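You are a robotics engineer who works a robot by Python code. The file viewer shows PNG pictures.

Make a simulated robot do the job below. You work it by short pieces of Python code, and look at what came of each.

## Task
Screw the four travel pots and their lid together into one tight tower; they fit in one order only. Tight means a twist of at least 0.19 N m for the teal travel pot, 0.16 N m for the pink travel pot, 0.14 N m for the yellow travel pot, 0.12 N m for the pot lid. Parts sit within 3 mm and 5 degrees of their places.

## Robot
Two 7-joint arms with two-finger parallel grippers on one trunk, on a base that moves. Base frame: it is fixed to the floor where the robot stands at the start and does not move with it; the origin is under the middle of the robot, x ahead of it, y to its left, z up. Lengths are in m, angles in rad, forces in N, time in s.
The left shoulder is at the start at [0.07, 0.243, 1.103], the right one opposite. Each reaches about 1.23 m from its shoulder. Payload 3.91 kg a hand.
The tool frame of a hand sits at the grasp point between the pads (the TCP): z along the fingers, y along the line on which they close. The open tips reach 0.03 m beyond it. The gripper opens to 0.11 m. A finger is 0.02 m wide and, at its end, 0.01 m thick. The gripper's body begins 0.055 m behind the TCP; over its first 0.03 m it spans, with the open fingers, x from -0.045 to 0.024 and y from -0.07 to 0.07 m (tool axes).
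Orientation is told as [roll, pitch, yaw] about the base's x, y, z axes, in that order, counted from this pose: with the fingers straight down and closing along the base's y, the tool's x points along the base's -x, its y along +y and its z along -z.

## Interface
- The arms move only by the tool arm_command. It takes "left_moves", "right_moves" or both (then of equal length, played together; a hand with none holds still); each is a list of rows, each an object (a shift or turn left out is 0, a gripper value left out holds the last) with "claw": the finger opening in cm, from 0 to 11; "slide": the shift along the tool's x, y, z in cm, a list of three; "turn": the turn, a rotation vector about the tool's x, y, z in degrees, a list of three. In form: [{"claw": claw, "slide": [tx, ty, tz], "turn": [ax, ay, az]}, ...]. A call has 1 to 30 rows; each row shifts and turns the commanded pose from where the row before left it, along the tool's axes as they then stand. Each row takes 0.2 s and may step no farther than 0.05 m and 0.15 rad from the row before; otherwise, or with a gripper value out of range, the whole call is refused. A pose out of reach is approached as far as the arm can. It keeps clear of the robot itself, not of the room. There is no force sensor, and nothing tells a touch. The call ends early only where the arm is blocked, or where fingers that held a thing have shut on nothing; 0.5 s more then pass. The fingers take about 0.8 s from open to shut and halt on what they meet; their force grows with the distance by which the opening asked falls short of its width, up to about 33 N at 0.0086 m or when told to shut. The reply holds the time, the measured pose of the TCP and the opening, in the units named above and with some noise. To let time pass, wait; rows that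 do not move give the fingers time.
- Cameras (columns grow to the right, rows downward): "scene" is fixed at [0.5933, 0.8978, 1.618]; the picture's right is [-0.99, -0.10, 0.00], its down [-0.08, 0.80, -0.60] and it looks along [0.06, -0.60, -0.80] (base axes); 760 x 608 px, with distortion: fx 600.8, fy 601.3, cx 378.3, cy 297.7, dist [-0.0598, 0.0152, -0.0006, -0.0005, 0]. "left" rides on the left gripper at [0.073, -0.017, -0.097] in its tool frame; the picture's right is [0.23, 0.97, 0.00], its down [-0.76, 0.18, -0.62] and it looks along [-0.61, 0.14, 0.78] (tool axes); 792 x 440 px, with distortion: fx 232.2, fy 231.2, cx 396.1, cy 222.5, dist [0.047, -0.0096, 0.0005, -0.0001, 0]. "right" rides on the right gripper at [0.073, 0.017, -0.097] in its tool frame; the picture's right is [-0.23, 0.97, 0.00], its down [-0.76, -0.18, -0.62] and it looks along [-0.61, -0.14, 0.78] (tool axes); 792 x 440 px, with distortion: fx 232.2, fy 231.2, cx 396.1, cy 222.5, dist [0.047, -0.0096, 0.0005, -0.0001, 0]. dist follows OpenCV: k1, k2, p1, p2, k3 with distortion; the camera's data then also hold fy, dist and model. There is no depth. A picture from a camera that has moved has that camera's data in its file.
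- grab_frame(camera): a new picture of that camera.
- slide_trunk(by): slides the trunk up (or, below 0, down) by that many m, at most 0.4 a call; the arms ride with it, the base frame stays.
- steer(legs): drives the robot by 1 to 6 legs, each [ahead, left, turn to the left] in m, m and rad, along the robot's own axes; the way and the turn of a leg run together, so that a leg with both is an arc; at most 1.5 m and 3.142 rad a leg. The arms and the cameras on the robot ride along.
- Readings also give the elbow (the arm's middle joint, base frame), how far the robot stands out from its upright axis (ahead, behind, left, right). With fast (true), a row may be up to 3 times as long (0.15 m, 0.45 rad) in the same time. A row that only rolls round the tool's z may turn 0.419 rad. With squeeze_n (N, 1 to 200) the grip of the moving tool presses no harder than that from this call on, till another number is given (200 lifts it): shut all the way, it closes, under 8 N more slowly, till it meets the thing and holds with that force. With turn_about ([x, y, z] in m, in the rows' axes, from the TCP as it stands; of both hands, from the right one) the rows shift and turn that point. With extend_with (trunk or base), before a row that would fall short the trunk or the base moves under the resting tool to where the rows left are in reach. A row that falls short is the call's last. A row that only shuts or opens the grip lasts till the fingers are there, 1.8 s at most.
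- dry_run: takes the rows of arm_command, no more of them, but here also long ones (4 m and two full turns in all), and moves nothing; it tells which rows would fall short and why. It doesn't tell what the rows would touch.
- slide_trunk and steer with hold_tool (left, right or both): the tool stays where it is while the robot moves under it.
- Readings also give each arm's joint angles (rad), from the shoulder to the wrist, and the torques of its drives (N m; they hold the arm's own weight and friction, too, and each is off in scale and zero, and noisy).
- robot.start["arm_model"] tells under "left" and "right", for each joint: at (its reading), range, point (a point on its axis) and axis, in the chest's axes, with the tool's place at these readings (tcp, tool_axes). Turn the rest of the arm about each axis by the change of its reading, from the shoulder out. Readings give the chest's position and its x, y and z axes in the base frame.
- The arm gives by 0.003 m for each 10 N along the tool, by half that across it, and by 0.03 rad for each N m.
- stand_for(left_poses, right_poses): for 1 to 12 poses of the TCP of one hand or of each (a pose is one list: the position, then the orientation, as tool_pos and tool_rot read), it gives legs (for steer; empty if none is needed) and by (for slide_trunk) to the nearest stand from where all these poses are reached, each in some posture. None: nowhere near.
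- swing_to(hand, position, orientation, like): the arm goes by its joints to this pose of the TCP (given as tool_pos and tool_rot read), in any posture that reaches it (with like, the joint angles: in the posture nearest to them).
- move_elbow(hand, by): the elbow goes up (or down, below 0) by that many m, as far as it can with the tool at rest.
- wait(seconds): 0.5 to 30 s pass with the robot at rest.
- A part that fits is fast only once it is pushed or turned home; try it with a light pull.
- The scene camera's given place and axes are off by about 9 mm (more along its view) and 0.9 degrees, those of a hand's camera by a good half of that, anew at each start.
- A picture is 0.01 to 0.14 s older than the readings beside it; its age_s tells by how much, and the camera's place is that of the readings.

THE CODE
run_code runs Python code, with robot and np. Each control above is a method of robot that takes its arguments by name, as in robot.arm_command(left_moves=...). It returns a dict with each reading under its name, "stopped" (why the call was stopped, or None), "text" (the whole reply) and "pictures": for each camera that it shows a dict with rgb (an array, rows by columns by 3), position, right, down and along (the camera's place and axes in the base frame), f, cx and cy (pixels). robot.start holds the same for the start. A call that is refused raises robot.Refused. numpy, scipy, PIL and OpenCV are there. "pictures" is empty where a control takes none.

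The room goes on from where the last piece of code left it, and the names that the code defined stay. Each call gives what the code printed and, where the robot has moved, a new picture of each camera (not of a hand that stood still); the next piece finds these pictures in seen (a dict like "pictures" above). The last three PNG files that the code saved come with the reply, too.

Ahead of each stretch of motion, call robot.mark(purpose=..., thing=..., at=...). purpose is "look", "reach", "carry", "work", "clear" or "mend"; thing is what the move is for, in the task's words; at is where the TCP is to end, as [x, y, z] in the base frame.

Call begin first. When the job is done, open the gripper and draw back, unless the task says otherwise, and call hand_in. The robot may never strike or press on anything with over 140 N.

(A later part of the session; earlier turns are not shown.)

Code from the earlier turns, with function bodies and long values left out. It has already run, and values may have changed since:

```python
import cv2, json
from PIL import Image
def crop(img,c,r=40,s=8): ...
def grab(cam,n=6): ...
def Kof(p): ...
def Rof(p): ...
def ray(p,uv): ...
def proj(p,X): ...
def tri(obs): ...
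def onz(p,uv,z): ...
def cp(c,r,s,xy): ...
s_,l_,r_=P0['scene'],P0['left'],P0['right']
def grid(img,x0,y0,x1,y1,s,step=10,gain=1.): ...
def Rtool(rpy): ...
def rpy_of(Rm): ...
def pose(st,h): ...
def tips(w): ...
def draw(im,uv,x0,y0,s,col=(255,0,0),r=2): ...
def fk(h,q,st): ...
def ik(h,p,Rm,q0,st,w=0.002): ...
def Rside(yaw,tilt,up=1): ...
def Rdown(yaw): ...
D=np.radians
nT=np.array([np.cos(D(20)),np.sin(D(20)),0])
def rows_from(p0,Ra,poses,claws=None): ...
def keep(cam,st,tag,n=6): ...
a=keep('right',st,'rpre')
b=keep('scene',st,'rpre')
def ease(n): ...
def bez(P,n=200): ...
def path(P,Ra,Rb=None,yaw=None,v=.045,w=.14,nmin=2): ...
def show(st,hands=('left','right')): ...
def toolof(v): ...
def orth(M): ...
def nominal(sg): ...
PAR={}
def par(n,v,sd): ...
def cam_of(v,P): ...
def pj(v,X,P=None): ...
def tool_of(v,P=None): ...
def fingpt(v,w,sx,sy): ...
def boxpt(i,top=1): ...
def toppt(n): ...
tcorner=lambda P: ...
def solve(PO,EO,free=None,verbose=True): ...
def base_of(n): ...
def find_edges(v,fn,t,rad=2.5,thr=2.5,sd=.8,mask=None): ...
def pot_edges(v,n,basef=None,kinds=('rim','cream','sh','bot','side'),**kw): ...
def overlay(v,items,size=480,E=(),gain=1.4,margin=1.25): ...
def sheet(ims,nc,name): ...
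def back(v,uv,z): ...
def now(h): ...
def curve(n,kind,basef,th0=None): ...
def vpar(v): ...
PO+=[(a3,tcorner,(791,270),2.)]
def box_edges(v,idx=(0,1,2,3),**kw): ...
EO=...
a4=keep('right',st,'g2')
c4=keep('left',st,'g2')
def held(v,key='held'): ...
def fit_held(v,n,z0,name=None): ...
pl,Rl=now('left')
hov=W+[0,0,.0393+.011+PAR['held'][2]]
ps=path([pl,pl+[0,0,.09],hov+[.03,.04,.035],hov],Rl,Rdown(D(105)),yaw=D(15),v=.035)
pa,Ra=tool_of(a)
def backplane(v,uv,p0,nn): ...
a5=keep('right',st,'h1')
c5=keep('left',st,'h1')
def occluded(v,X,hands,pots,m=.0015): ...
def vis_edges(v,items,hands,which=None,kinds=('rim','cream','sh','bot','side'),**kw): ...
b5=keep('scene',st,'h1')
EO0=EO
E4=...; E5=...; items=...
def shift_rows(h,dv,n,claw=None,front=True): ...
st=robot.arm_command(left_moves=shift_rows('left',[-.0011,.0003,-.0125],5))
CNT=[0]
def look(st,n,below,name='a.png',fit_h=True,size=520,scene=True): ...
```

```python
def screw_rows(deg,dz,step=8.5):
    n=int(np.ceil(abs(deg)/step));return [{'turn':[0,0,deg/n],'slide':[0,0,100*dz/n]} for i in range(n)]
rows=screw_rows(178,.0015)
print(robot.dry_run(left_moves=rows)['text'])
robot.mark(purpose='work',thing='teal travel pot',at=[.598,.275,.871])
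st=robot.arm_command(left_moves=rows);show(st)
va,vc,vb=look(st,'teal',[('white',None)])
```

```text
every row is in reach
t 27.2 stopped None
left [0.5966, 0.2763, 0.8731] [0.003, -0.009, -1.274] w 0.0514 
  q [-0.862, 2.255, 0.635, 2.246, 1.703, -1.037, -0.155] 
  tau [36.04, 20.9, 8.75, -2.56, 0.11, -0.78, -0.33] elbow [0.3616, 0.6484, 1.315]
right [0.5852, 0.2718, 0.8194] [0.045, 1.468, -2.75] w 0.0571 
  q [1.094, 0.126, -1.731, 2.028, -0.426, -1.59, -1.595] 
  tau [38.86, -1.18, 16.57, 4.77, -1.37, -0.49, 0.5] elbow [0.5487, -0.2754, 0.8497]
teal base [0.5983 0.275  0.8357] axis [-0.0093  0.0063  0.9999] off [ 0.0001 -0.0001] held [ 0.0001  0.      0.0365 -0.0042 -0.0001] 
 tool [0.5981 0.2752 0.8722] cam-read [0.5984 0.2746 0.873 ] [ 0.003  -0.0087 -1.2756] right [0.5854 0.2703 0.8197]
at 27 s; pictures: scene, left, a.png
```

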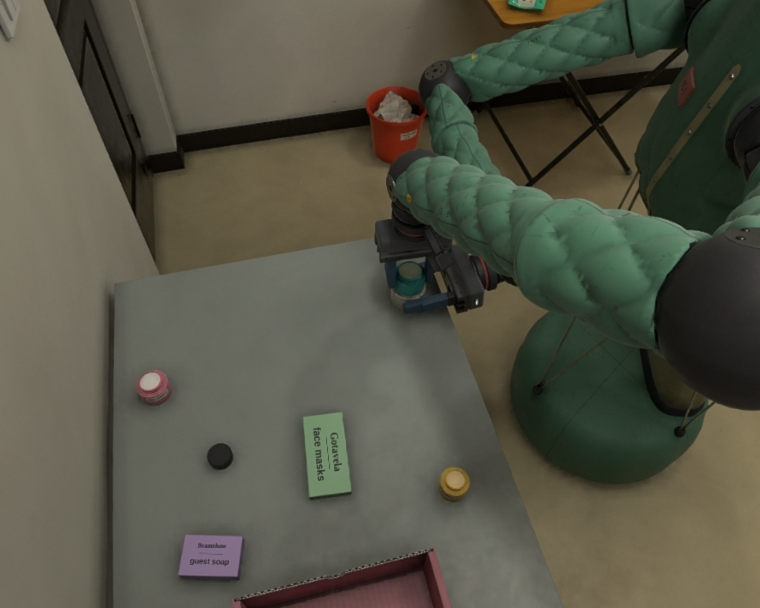

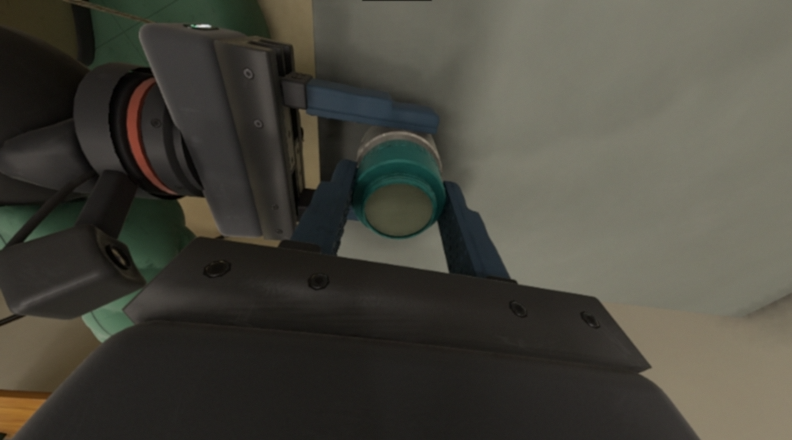

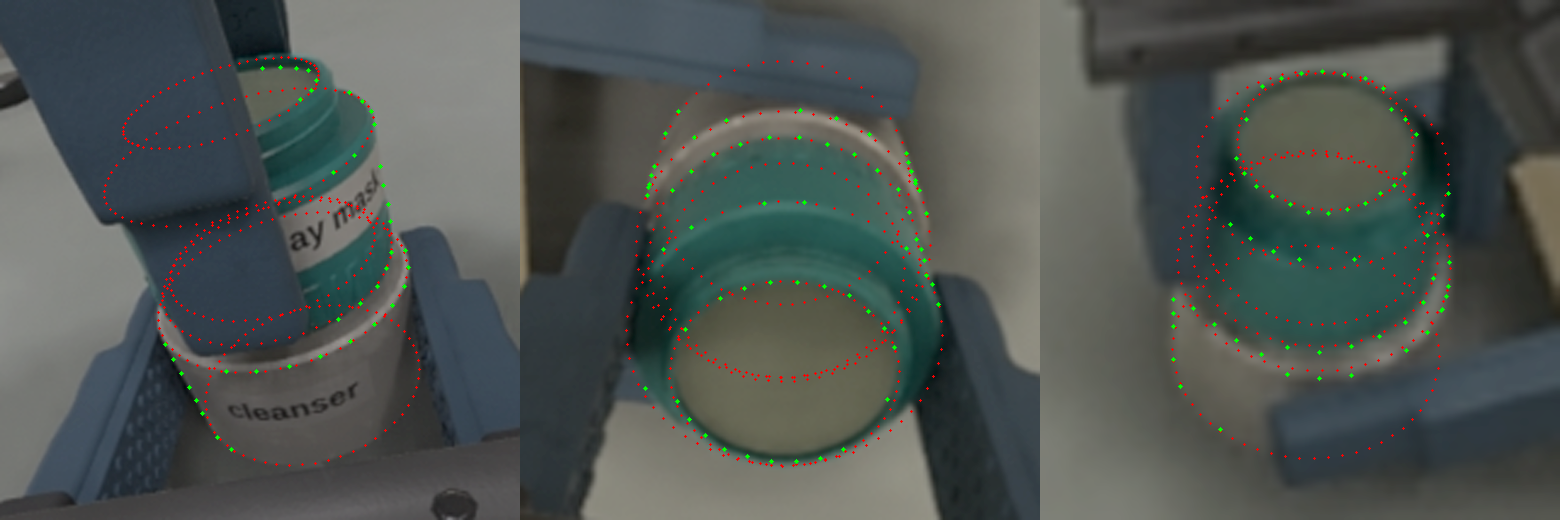

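```python
rows=screw_rows(152,.0010)
print(robot.dry_run(left_moves=rows)['text'])
robot.mark(purpose='work',thing='teal travel pot',at=[.598,.275,.871])
st=robot.arm_command(left_moves=rows);show(st)
vprev=vc
va,vc,vb=look(st,'teal',[('white',None)])
Image.fromarray(np.hstack([grid(v['rgb'],335,115,465,250,5,200,1.6) for v in(c5,vprev,vc)])).save('b.png')
```

```text
every row is in reach
t 31.2 stopped None
left [0.5965, 0.2762, 0.8711] [0.0, 0.005, 2.362] w 0.0514 
  q [-0.904, 2.227, 0.688, 2.244, 1.686, -1.079, -2.796] 
  tau [36.34, 19.02, 10.46, -3.15, -0.15, -0.38, -0.17] elbow [0.36, 0.6577, 1.2953]
right [0.5853, 0.2718, 0.8194] [0.045, 1.468, -2.75] w 0.0571 
  q [1.096, 0.126, -1.73, 2.028, -0.424, -1.59, -1.597] 
  tau [39.63, -0.55, 16.1, 4.19, -1.62, -0.9, 0.41] elbow [0.5487, -0.2754, 0.8497]
teal base [0.5982 0.2752 0.834 ] axis [0.0036 0.0077 1.    ] off [0.     0.0001] held [-0.0001 -0.      0.037  -0.005  -0.001 ] 
 tool [0.5982 0.2753 0.8711] cam-read [0.5976 0.2754 0.8719] [0.0021 0.0039 2.3612] right [0.5855 0.2707 0.8193]
at 31 s; pictures: scene, left, a.png, b.png
```

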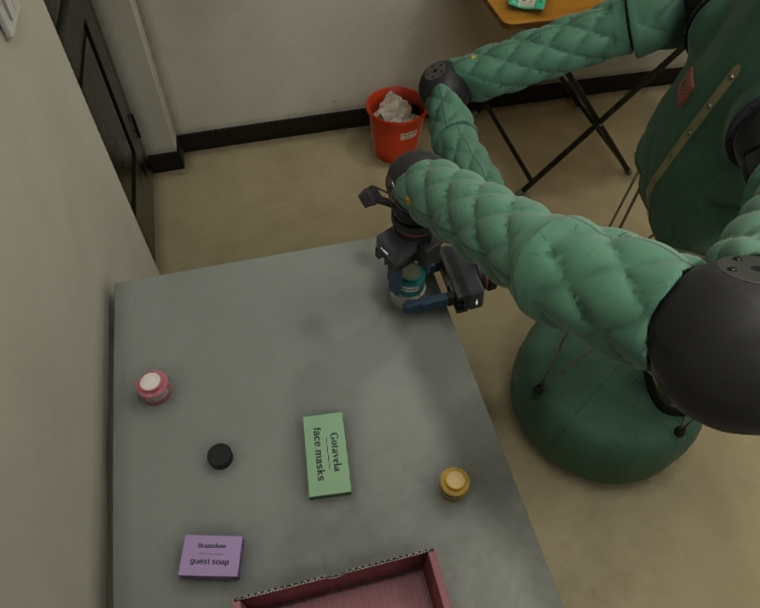

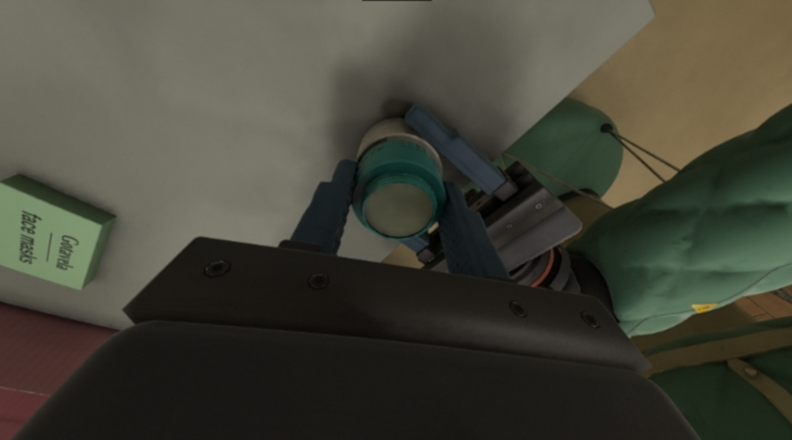

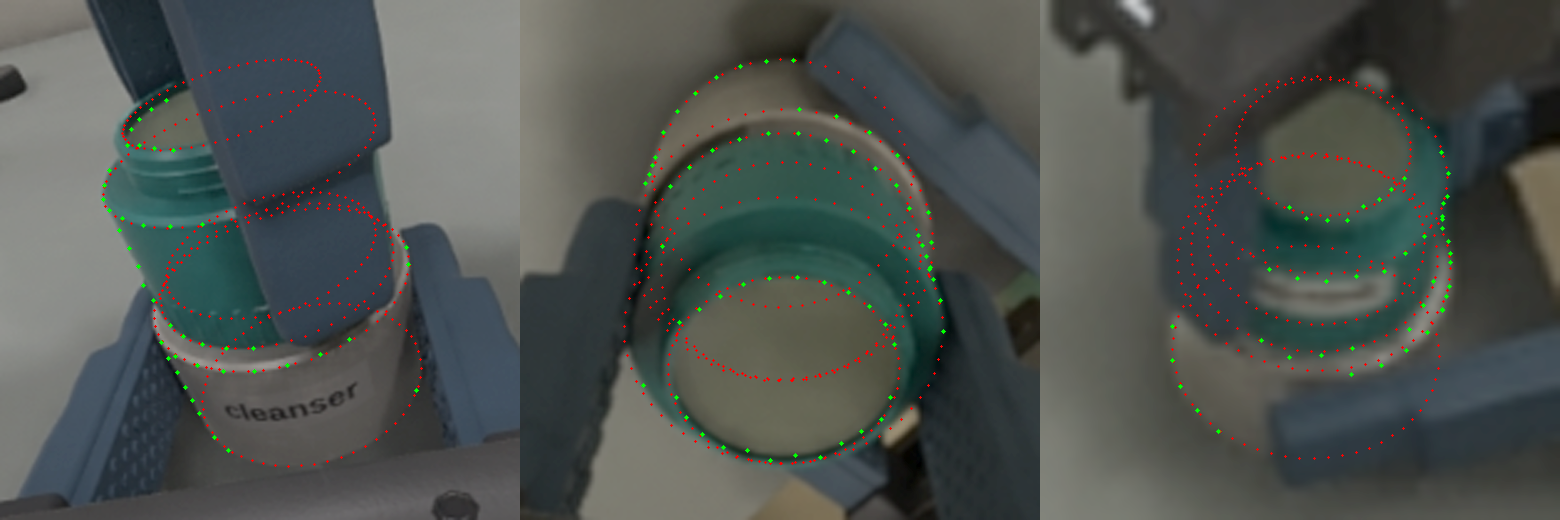

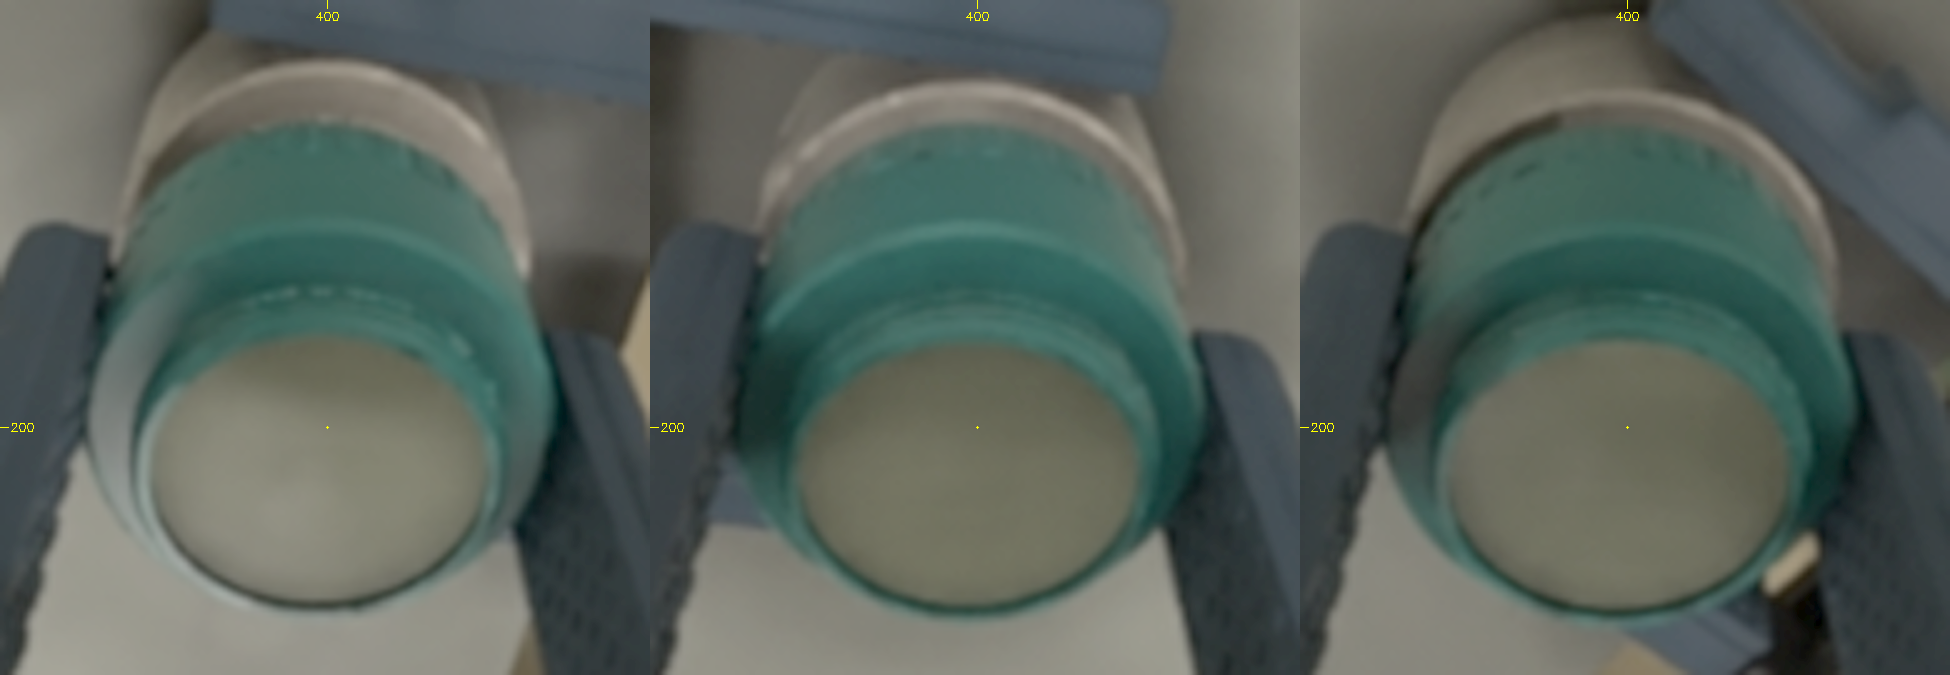

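```python
def roll_rows(deg,mx=23.5):
    n=int(np.ceil(1.25*abs(deg)/mx));e=np.diff(np.r_[0,ease(n)]);return [{'turn':[0,0,float(deg*x)]} for x in e]
def unwrap(v,n,bf,gain=1.6):
    o,Q=(bf or base_of(n))(PAR);Rr,hb=PAR['sh_'+n][:2];th=D(np.arange(0,360,.25));hs=np.linspace(hb,0,int(hb*4400))
    T,H=np.meshgrid(th,hs);X=o+np.c_[Rr*np.cos(T).ravel(),Rr*np.sin(T).ravel(),H.ravel()]
    uv=pj(v,X).astype(np.float32).reshape(*T.shape,2);im=cv2.remap(v['rgb'],uv[...,0],uv[...,1],cv2.INTER_CUBIC)
    d=cam_of(v,PAR)[0]-o;im[:,d[0]*np.cos(th)+d[1]*np.sin(th)<Rr]=0
    im=np.clip(255*(im/255.)**(1/gain),0,255).astype(np.uint8)
    for k in range(0,360,10):
        cv2.line(im,(4*k,0),(4*k,5),(255,255,0),1);cv2.putText(im,str(k),(4*k-8,15),0,.33,(255,255,0),1)
    return im
hist=[(va,vc,vb,held(vc)(PAR))]
rows=[{'claw':6.4,'slide':[0,0,-.2]},{'claw':6.4}]+roll_rows(-320)+[{'claw':0}]
robot.mark(purpose='work',thing='teal travel pot',at=[.598,.275,.872])
st=robot.arm_command(left_moves=[{'slide':[0,0,-.15]},{'claw':6.4}]+roll_rows(-320)+[{'claw':0}]);show(st)
va,vc,vb=look(st,'teal',[('white',None)])
hist.append((va,vc,vb,held(vc)(PAR)))
def strips(hs,n,name='b.png',idx=(0,1,2)):
    Image.fromarray(np.vstack([unwrap(h[i],n,(lambda h:lambda P:h[3])(h)) for i in idx for h in hs])).save(name)
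strips(hist,'teal')
```

```text
t 37.5 stopped None
left [0.5958, 0.2764, 0.8698] [-0.003, 0.003, 1.664] w 0.0513 
  q [-0.744, 2.396, 0.45, 2.244, 1.792, -0.864, 2.747] 
  tau [39.07, 21.11, 10.48, -3.71, 0.15, -0.22, -0.26] elbow [0.3736, 0.6023, 1.3812]
right [0.5853, 0.2714, 0.8198] [0.057, 1.463, -2.735] w 0.0571 
  q [1.096, 0.126, -1.73, 2.03, -0.421, -1.592, -1.599] 
  tau [38.59, -1.39, 16.5, 4.36, -1.44, -0.34, 0.36] elbow [0.5504, -0.2733, 0.848]
teal base [0.598  0.2754 0.8341] axis [0.0065 0.0059 1.    ] off [-0.0001  0.0003] held [ 0.0005  0.0002  0.0356 -0.0085 -0.0008] 
 tool [0.5981 0.2761 0.8696] cam-read [0.5972 0.2767 0.8714] [-0.0022  0.0036  1.6644] right [0.5859 0.2707 0.8191]
at 38 s; pictures: scene, left, a.png, b.png
```

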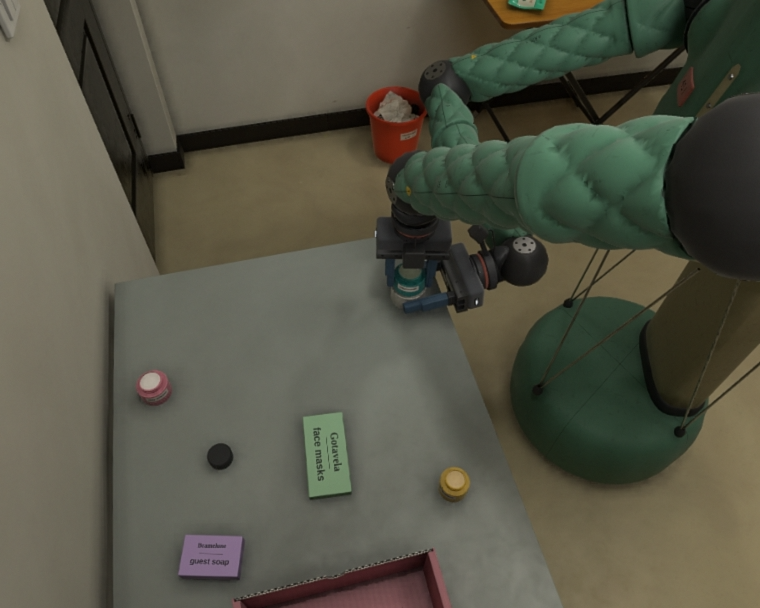

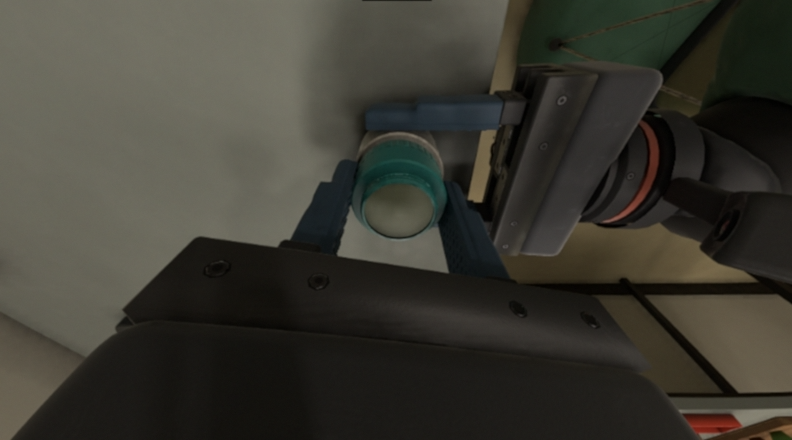

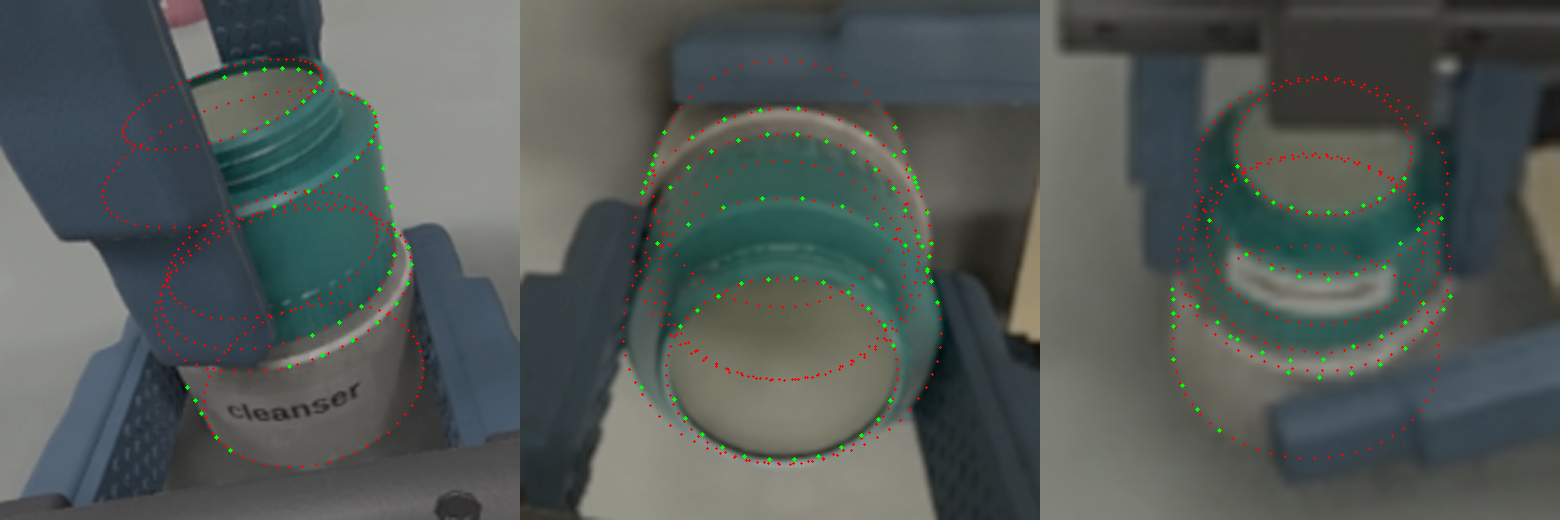

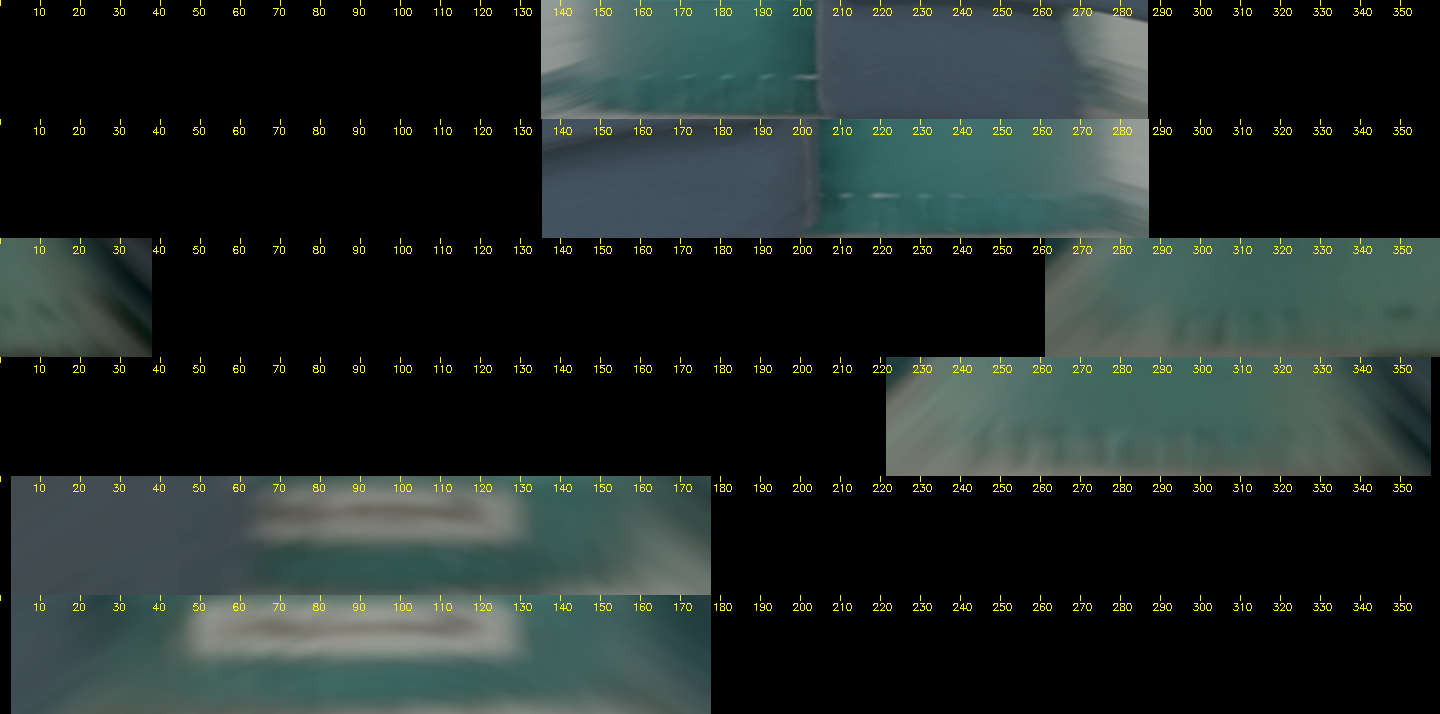

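```python
robot.mark(purpose='work',thing='teal travel pot',at=[.598,.275,.868])
st=robot.arm_command(left_moves=screw_rows(200,.0013));show(st)
va,vc,vb=look(st,'teal',[('white',None)])
hist.append((va,vc,vb,held(vc)(PAR)));strips(hist[-2:],'teal')
```

```text
t 42.8 stopped None
left [0.5965, 0.2763, 0.8673] [0.002, -0.006, -1.828] w 0.0514 
  q [-0.895, 2.238, 0.665, 2.244, 1.688, -1.059, -0.702] 
  tau [37.46, 19.79, 10.53, -2.28, -0.06, -0.73, -0.44] elbow [0.3645, 0.6545, 1.3019]
right [0.5851, 0.2718, 0.8195] [0.06, 1.467, -2.739] w 0.0571 
  q [1.094, 0.122, -1.73, 2.026, -0.424, -1.597, -1.599] 
  tau [37.13, -0.79, 14.31, 3.57, -1.12, -0.92, 0.35] elbow [0.5508, -0.273, 0.8473]
teal base [0.5981 0.2751 0.8328] axis [-0.0113  0.0095  0.9999] off [-0.  0.] held [ 0.0001  0.0001  0.0356 -0.0086  0.0001] 
 tool [0.5979 0.2753 0.8684] cam-read [0.5976 0.2758 0.8692] [ 0.0043 -0.007  -1.8267] right [0.5857 0.2709 0.8191]
at 43 s; pictures: scene, left, a.png, b.png
```

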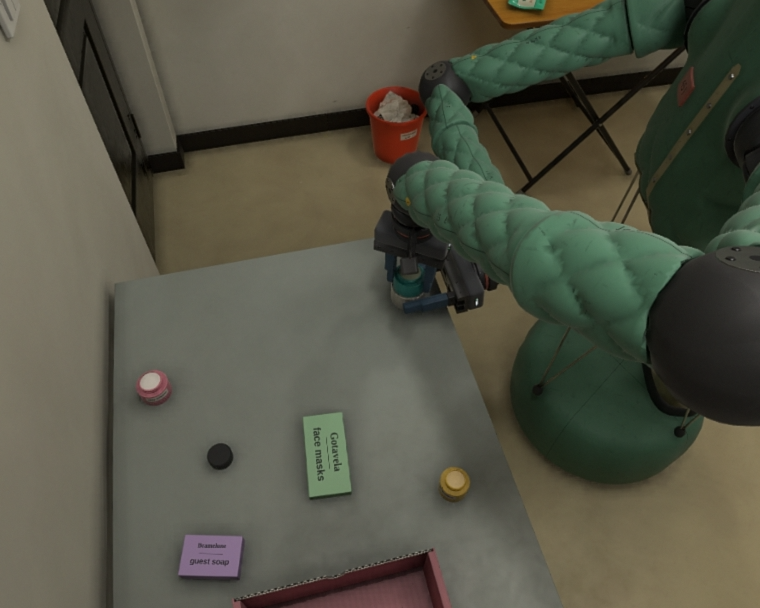

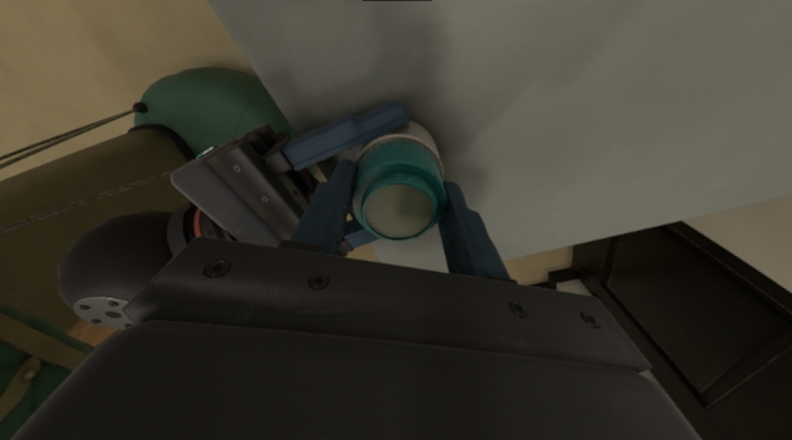

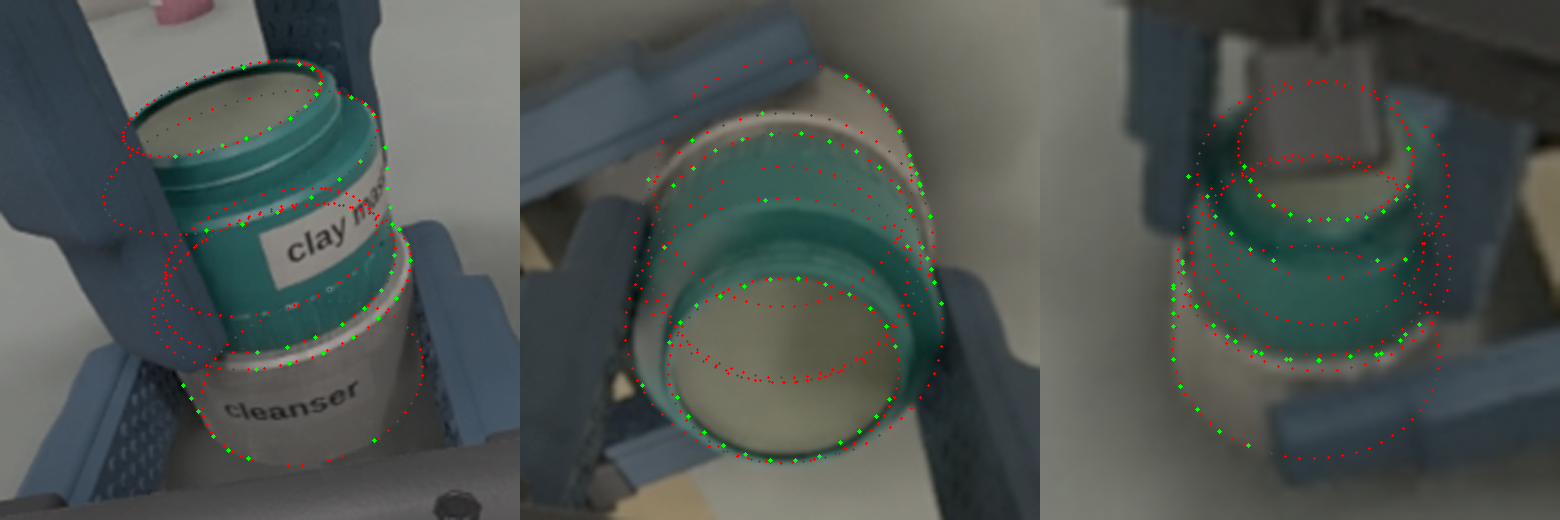

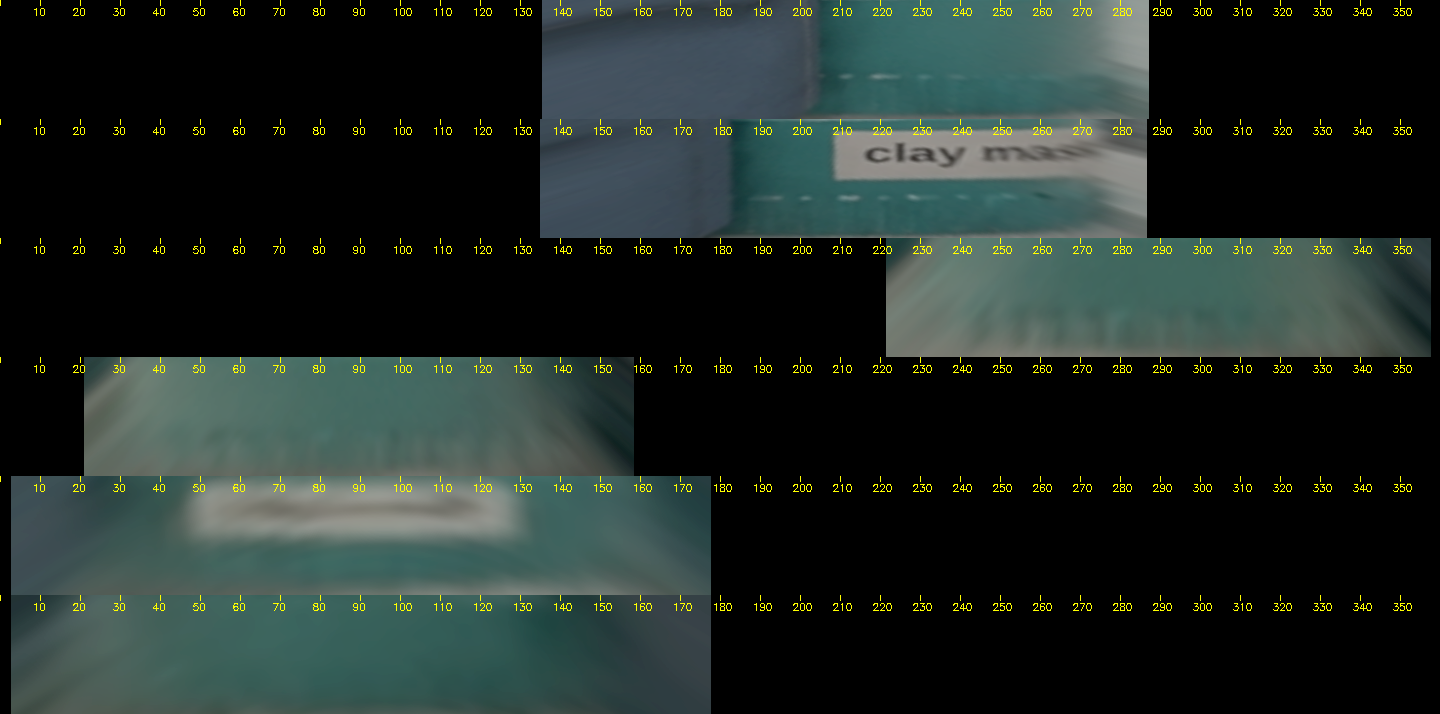

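```python
def torque(st,n=3):
    T=[st['left_joint torques'][6]]
    for i in range(n): T.append(robot.wait(seconds=.5)['left_joint torques'][6])
    print('tau7',T,'mean',round(np.mean(T),3))
robot.mark(purpose='work',thing='teal travel pot',at=[.598,.275,.868])
st=robot.arm_command(left_moves=screw_rows(50,.0003));show(st);torque(st)
va,vc,vb=look(st,'teal',[('white',None)])
hist.append((va,vc,vb,held(vc)(PAR)));strips(hist[-2:],'teal',idx=(0,))
```

```text
t 44.4 stopped None
left [0.5975, 0.2767, 0.8673] [0.007, 0.005, -2.698] w 0.0514 
  q [-0.901, 2.236, 0.67, 2.244, 1.679, -1.061, -1.567] 
  tau [37.0, 18.92, 9.75, 0.21, 0.45, -0.68, -0.5] elbow [0.3644, 0.6525, 1.3016]
right [0.584, 0.2712, 0.8185] [0.066, 1.467, -2.735] w 0.0571 
  q [1.093, 0.122, -1.731, 2.028, -0.426, -1.6, -1.599] 
  tau [39.41, 0.83, 15.54, 3.34, -0.99, -0.59, 0.49] elbow [0.5508, -0.273, 0.8473]
tau7 [-0.5, -0.47, -0.47, -0.58] mean -0.505
teal base [0.5982 0.2752 0.8326] axis [-0.0061  0.0073  1.    ] off [0.0001 0.0002] held [-0.0014 -0.0001  0.0348 -0.0037  0.0001] 
 tool [0.5994 0.2759 0.8674] cam-read [0.5984 0.2764 0.8683] [ 0.0063  0.0013 -2.6971] right [0.5858 0.2708 0.8192]
at 46 s; pictures: scene, left, a.png, b.png
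```

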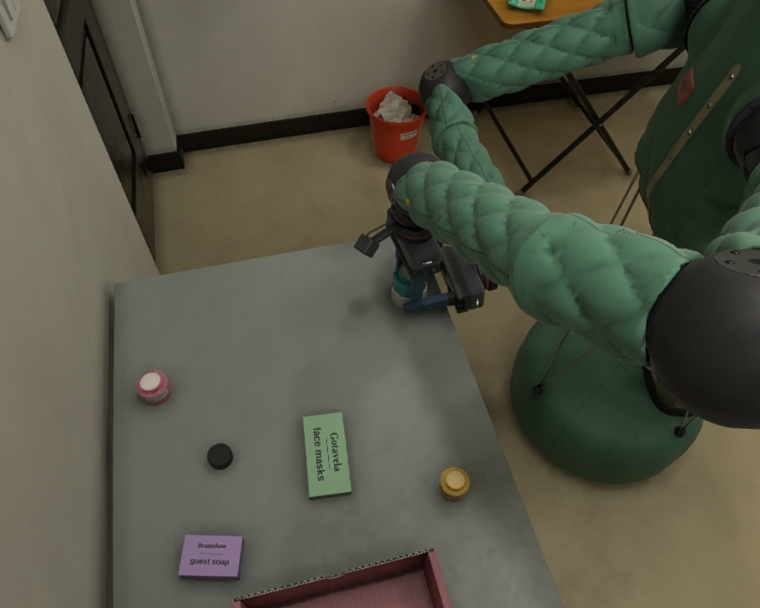

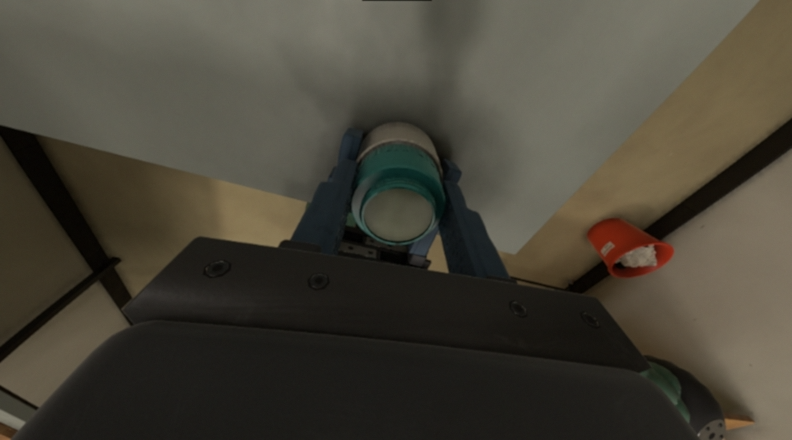

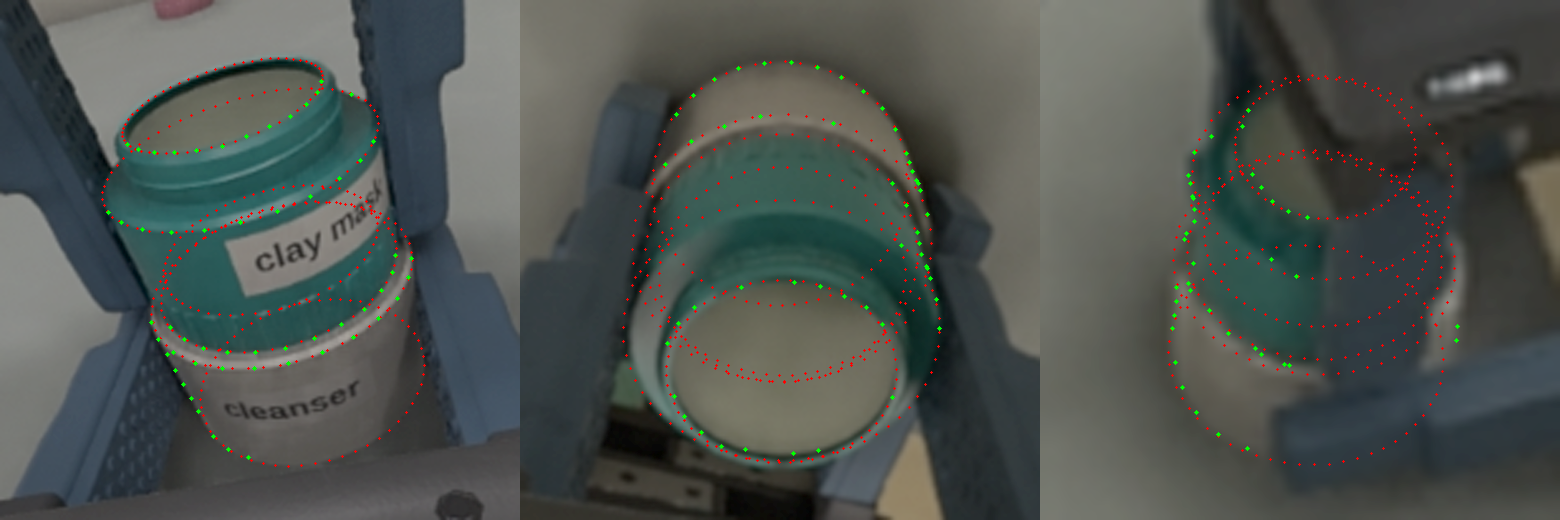

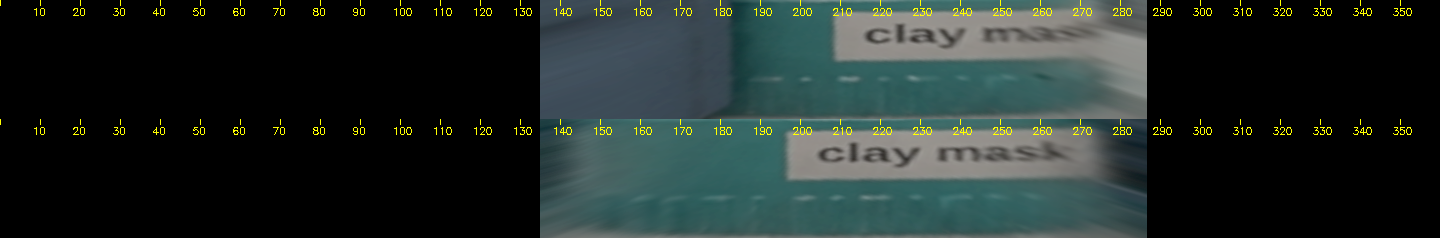

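```python
robot.mark(purpose='work',thing='teal travel pot',at=[.598,.275,.868])
st=robot.arm_command(left_moves=[{'claw':0}]+[{'turn':[0,0,4]}]*4,squeeze_n=21);show(st);torque(st)
va,vc,vb=look(st,'teal',[('white',None)])
hist.append((va,vc,vb,held(vc)(PAR)))
Image.fromarray(np.vstack([unwrap(h[0],'teal',(lambda h:lambda P:h[3])(h)) for h in hist[-2:]]+[unwrap(h[0],'white',None) for h in hist[-2:]])).save('b.png')
```

```text
t 47.2 stopped None
left [0.5986, 0.2765, 0.867] [0.004, 0.01, -2.973] w 0.0513 
  q [-0.902, 2.234, 0.674, 2.244, 1.67, -1.063, -1.838] 
  tau [35.44, 20.32, 9.91, 2.88, 0.71, -1.1, -0.76] elbow [0.3628, 0.6558, 1.3006]
right [0.5817, 0.2723, 0.8193] [0.072, 1.471, -2.736] w 0.0571 
  q [1.093, 0.12, -1.731, 2.028, -0.429, -1.606, -1.599] 
  tau [38.75, 2.8, 16.13, 0.76, -0.98, -0.95, 0.49] elbow [0.5472, -0.2746, 0.8505]
tau7 [-0.76, -0.76, -0.81, -0.66] mean -0.748
teal base [0.5965 0.2768 0.8331] axis [-0.0105  0.0081  0.9999] off [-0.0016  0.0017] held [-0.0021 -0.0006  0.0335 -0.0043  0.0006] 
 tool [0.5984 0.2767 0.8666] cam-read [0.5992 0.2764 0.8677] [ 0.0054  0.009  -2.974 ] right [0.5829 0.2717 0.8187]
at 49 s; pictures: scene, left, a.png, b.png
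```

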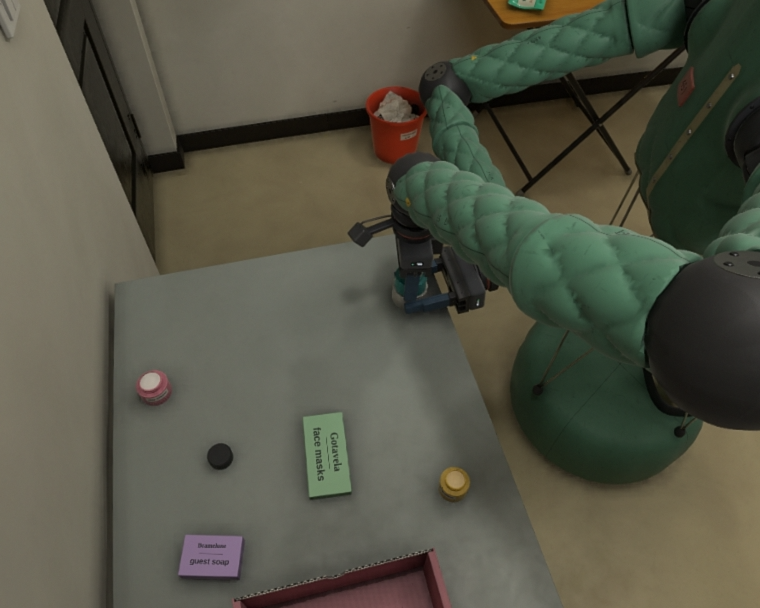

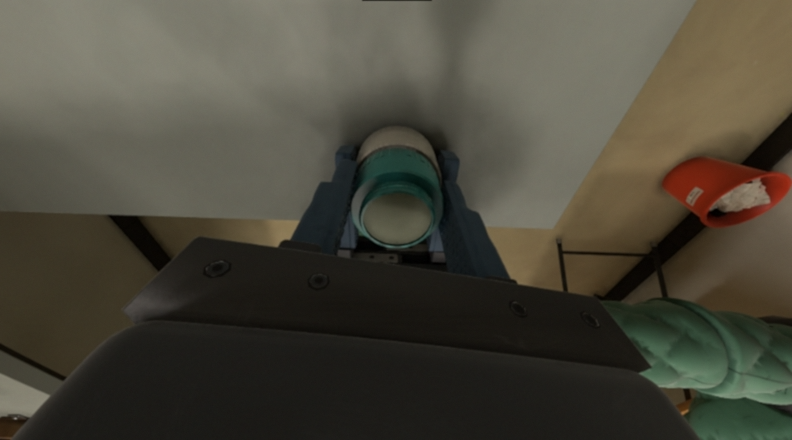

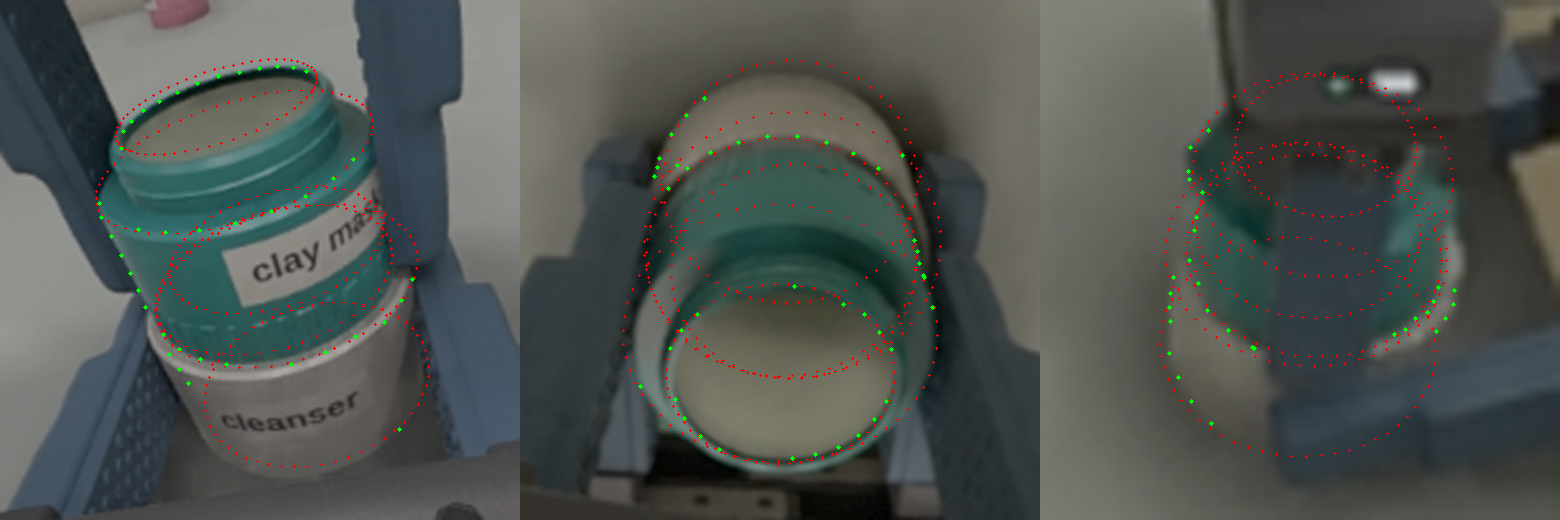

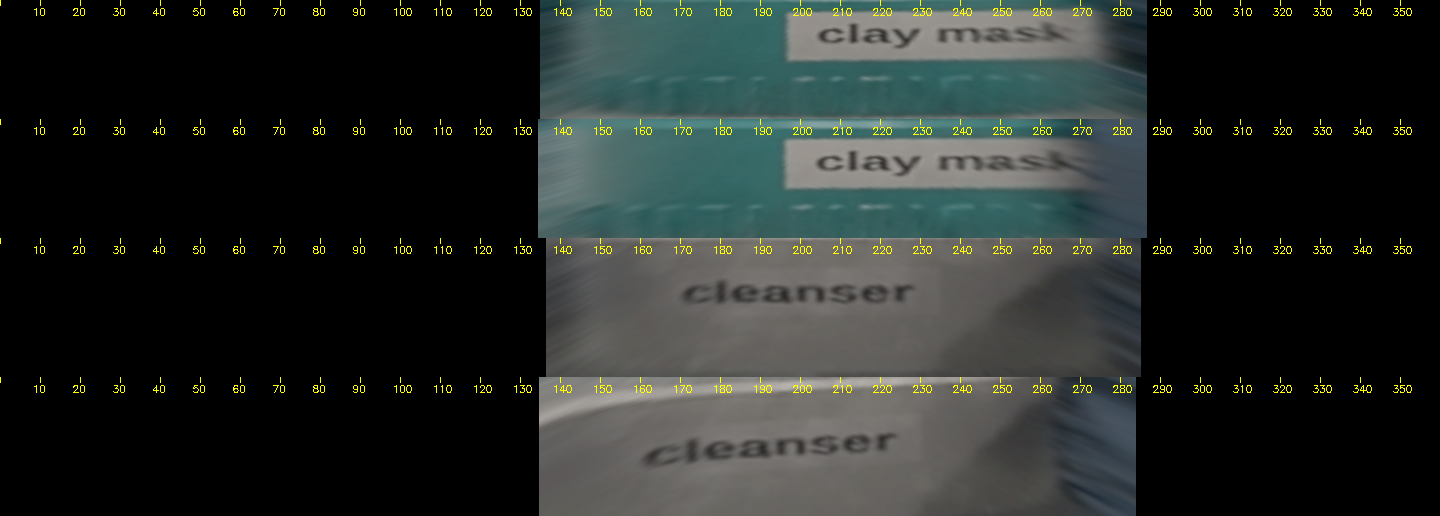

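```python
for uv in[(152.5,173),(155.5,262)]:
    X=back(s_,uv,0);print('wall foot',X,(X[:2]-PAR['xy_pink'])@nT[:2])
def travel(P,yaw_to,dyaw,claw0,claw1,n=None,v=.045):
    pl,Rl=now('left');P=[pl]+[np.array(x,float) for x in P]
    ps=path(P,Rl,Rdown(D(yaw_to)),yaw=D(dyaw),w=.1495,v=v,nmin=n or 2)
    return rows_from(pl,Rl,ps,None if claw0 is None else np.linspace(claw0,claw1,len(ps))),ps
robot.mark(purpose='clear',thing='teal travel pot',at=[.598,.275,.868])
st=robot.arm_command(left_moves=[{'claw':7.0}]);show(st)
pl,Rl=now('left');print(pl,rpy_of(Rl))
goal=np.r_[PAR['xy_pink'],.885]-.004*nT
y0=np.degrees(rpy_of(Rl)[2])
rows,ps=travel([pl+[0,0,.12],pl+[0,0,.13],goal+[-.02,-.01,.07],goal],20,20-y0,None,None)
print(len(rows),np.array([p for p,_ in ps])[:8]);d=robot.dry_run(left_moves=rows);print(d['text'])
```

```text
wall foot [ 1.6538 -0.8293  0.    ] 0.19372397122672122
wall foot [ 1.4903 -0.3806  0.    ] 0.1935113786740027
t 49.3 stopped None
left [0.5959, 0.2775, 0.8655] [0.005, -0.001, -2.982] w 0.0701 
  q [-0.904, 2.231, 0.674, 2.244, 1.681, -1.066, -1.855] 
  tau [38.31, 20.45, 11.98, -2.25, 0.17, -0.2, -0.3] elbow [0.3654, 0.6571, 1.2956]
right [0.5842, 0.2714, 0.8189] [0.038, 1.468, -2.756] w 0.0571 
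  q [1.094, 0.127, -1.73, 2.03, -0.422, -1.59, -1.597] 
  tau [37.41, -1.83, 15.0, 3.28, -1.08, -0.37, 0.49] elbow [0.5488, -0.2744, 0.851]
[0.5968 0.277  0.8675] [ 0.0035  0.0006 -2.9818]
28 [[0.5969 0.277  0.8777]
 [0.597  0.2771 0.8897]
 [0.5976 0.2774 0.9033]
 [0.5994 0.2786 0.9184]
 [0.6039 0.2813 0.9342]
 [0.613  0.287  0.9484]
 [0.6267 0.2954 0.9586]
 [0.6429 0.3054 0.9647]]
every row is in reach
at 49 s; pictures: scene, left
```

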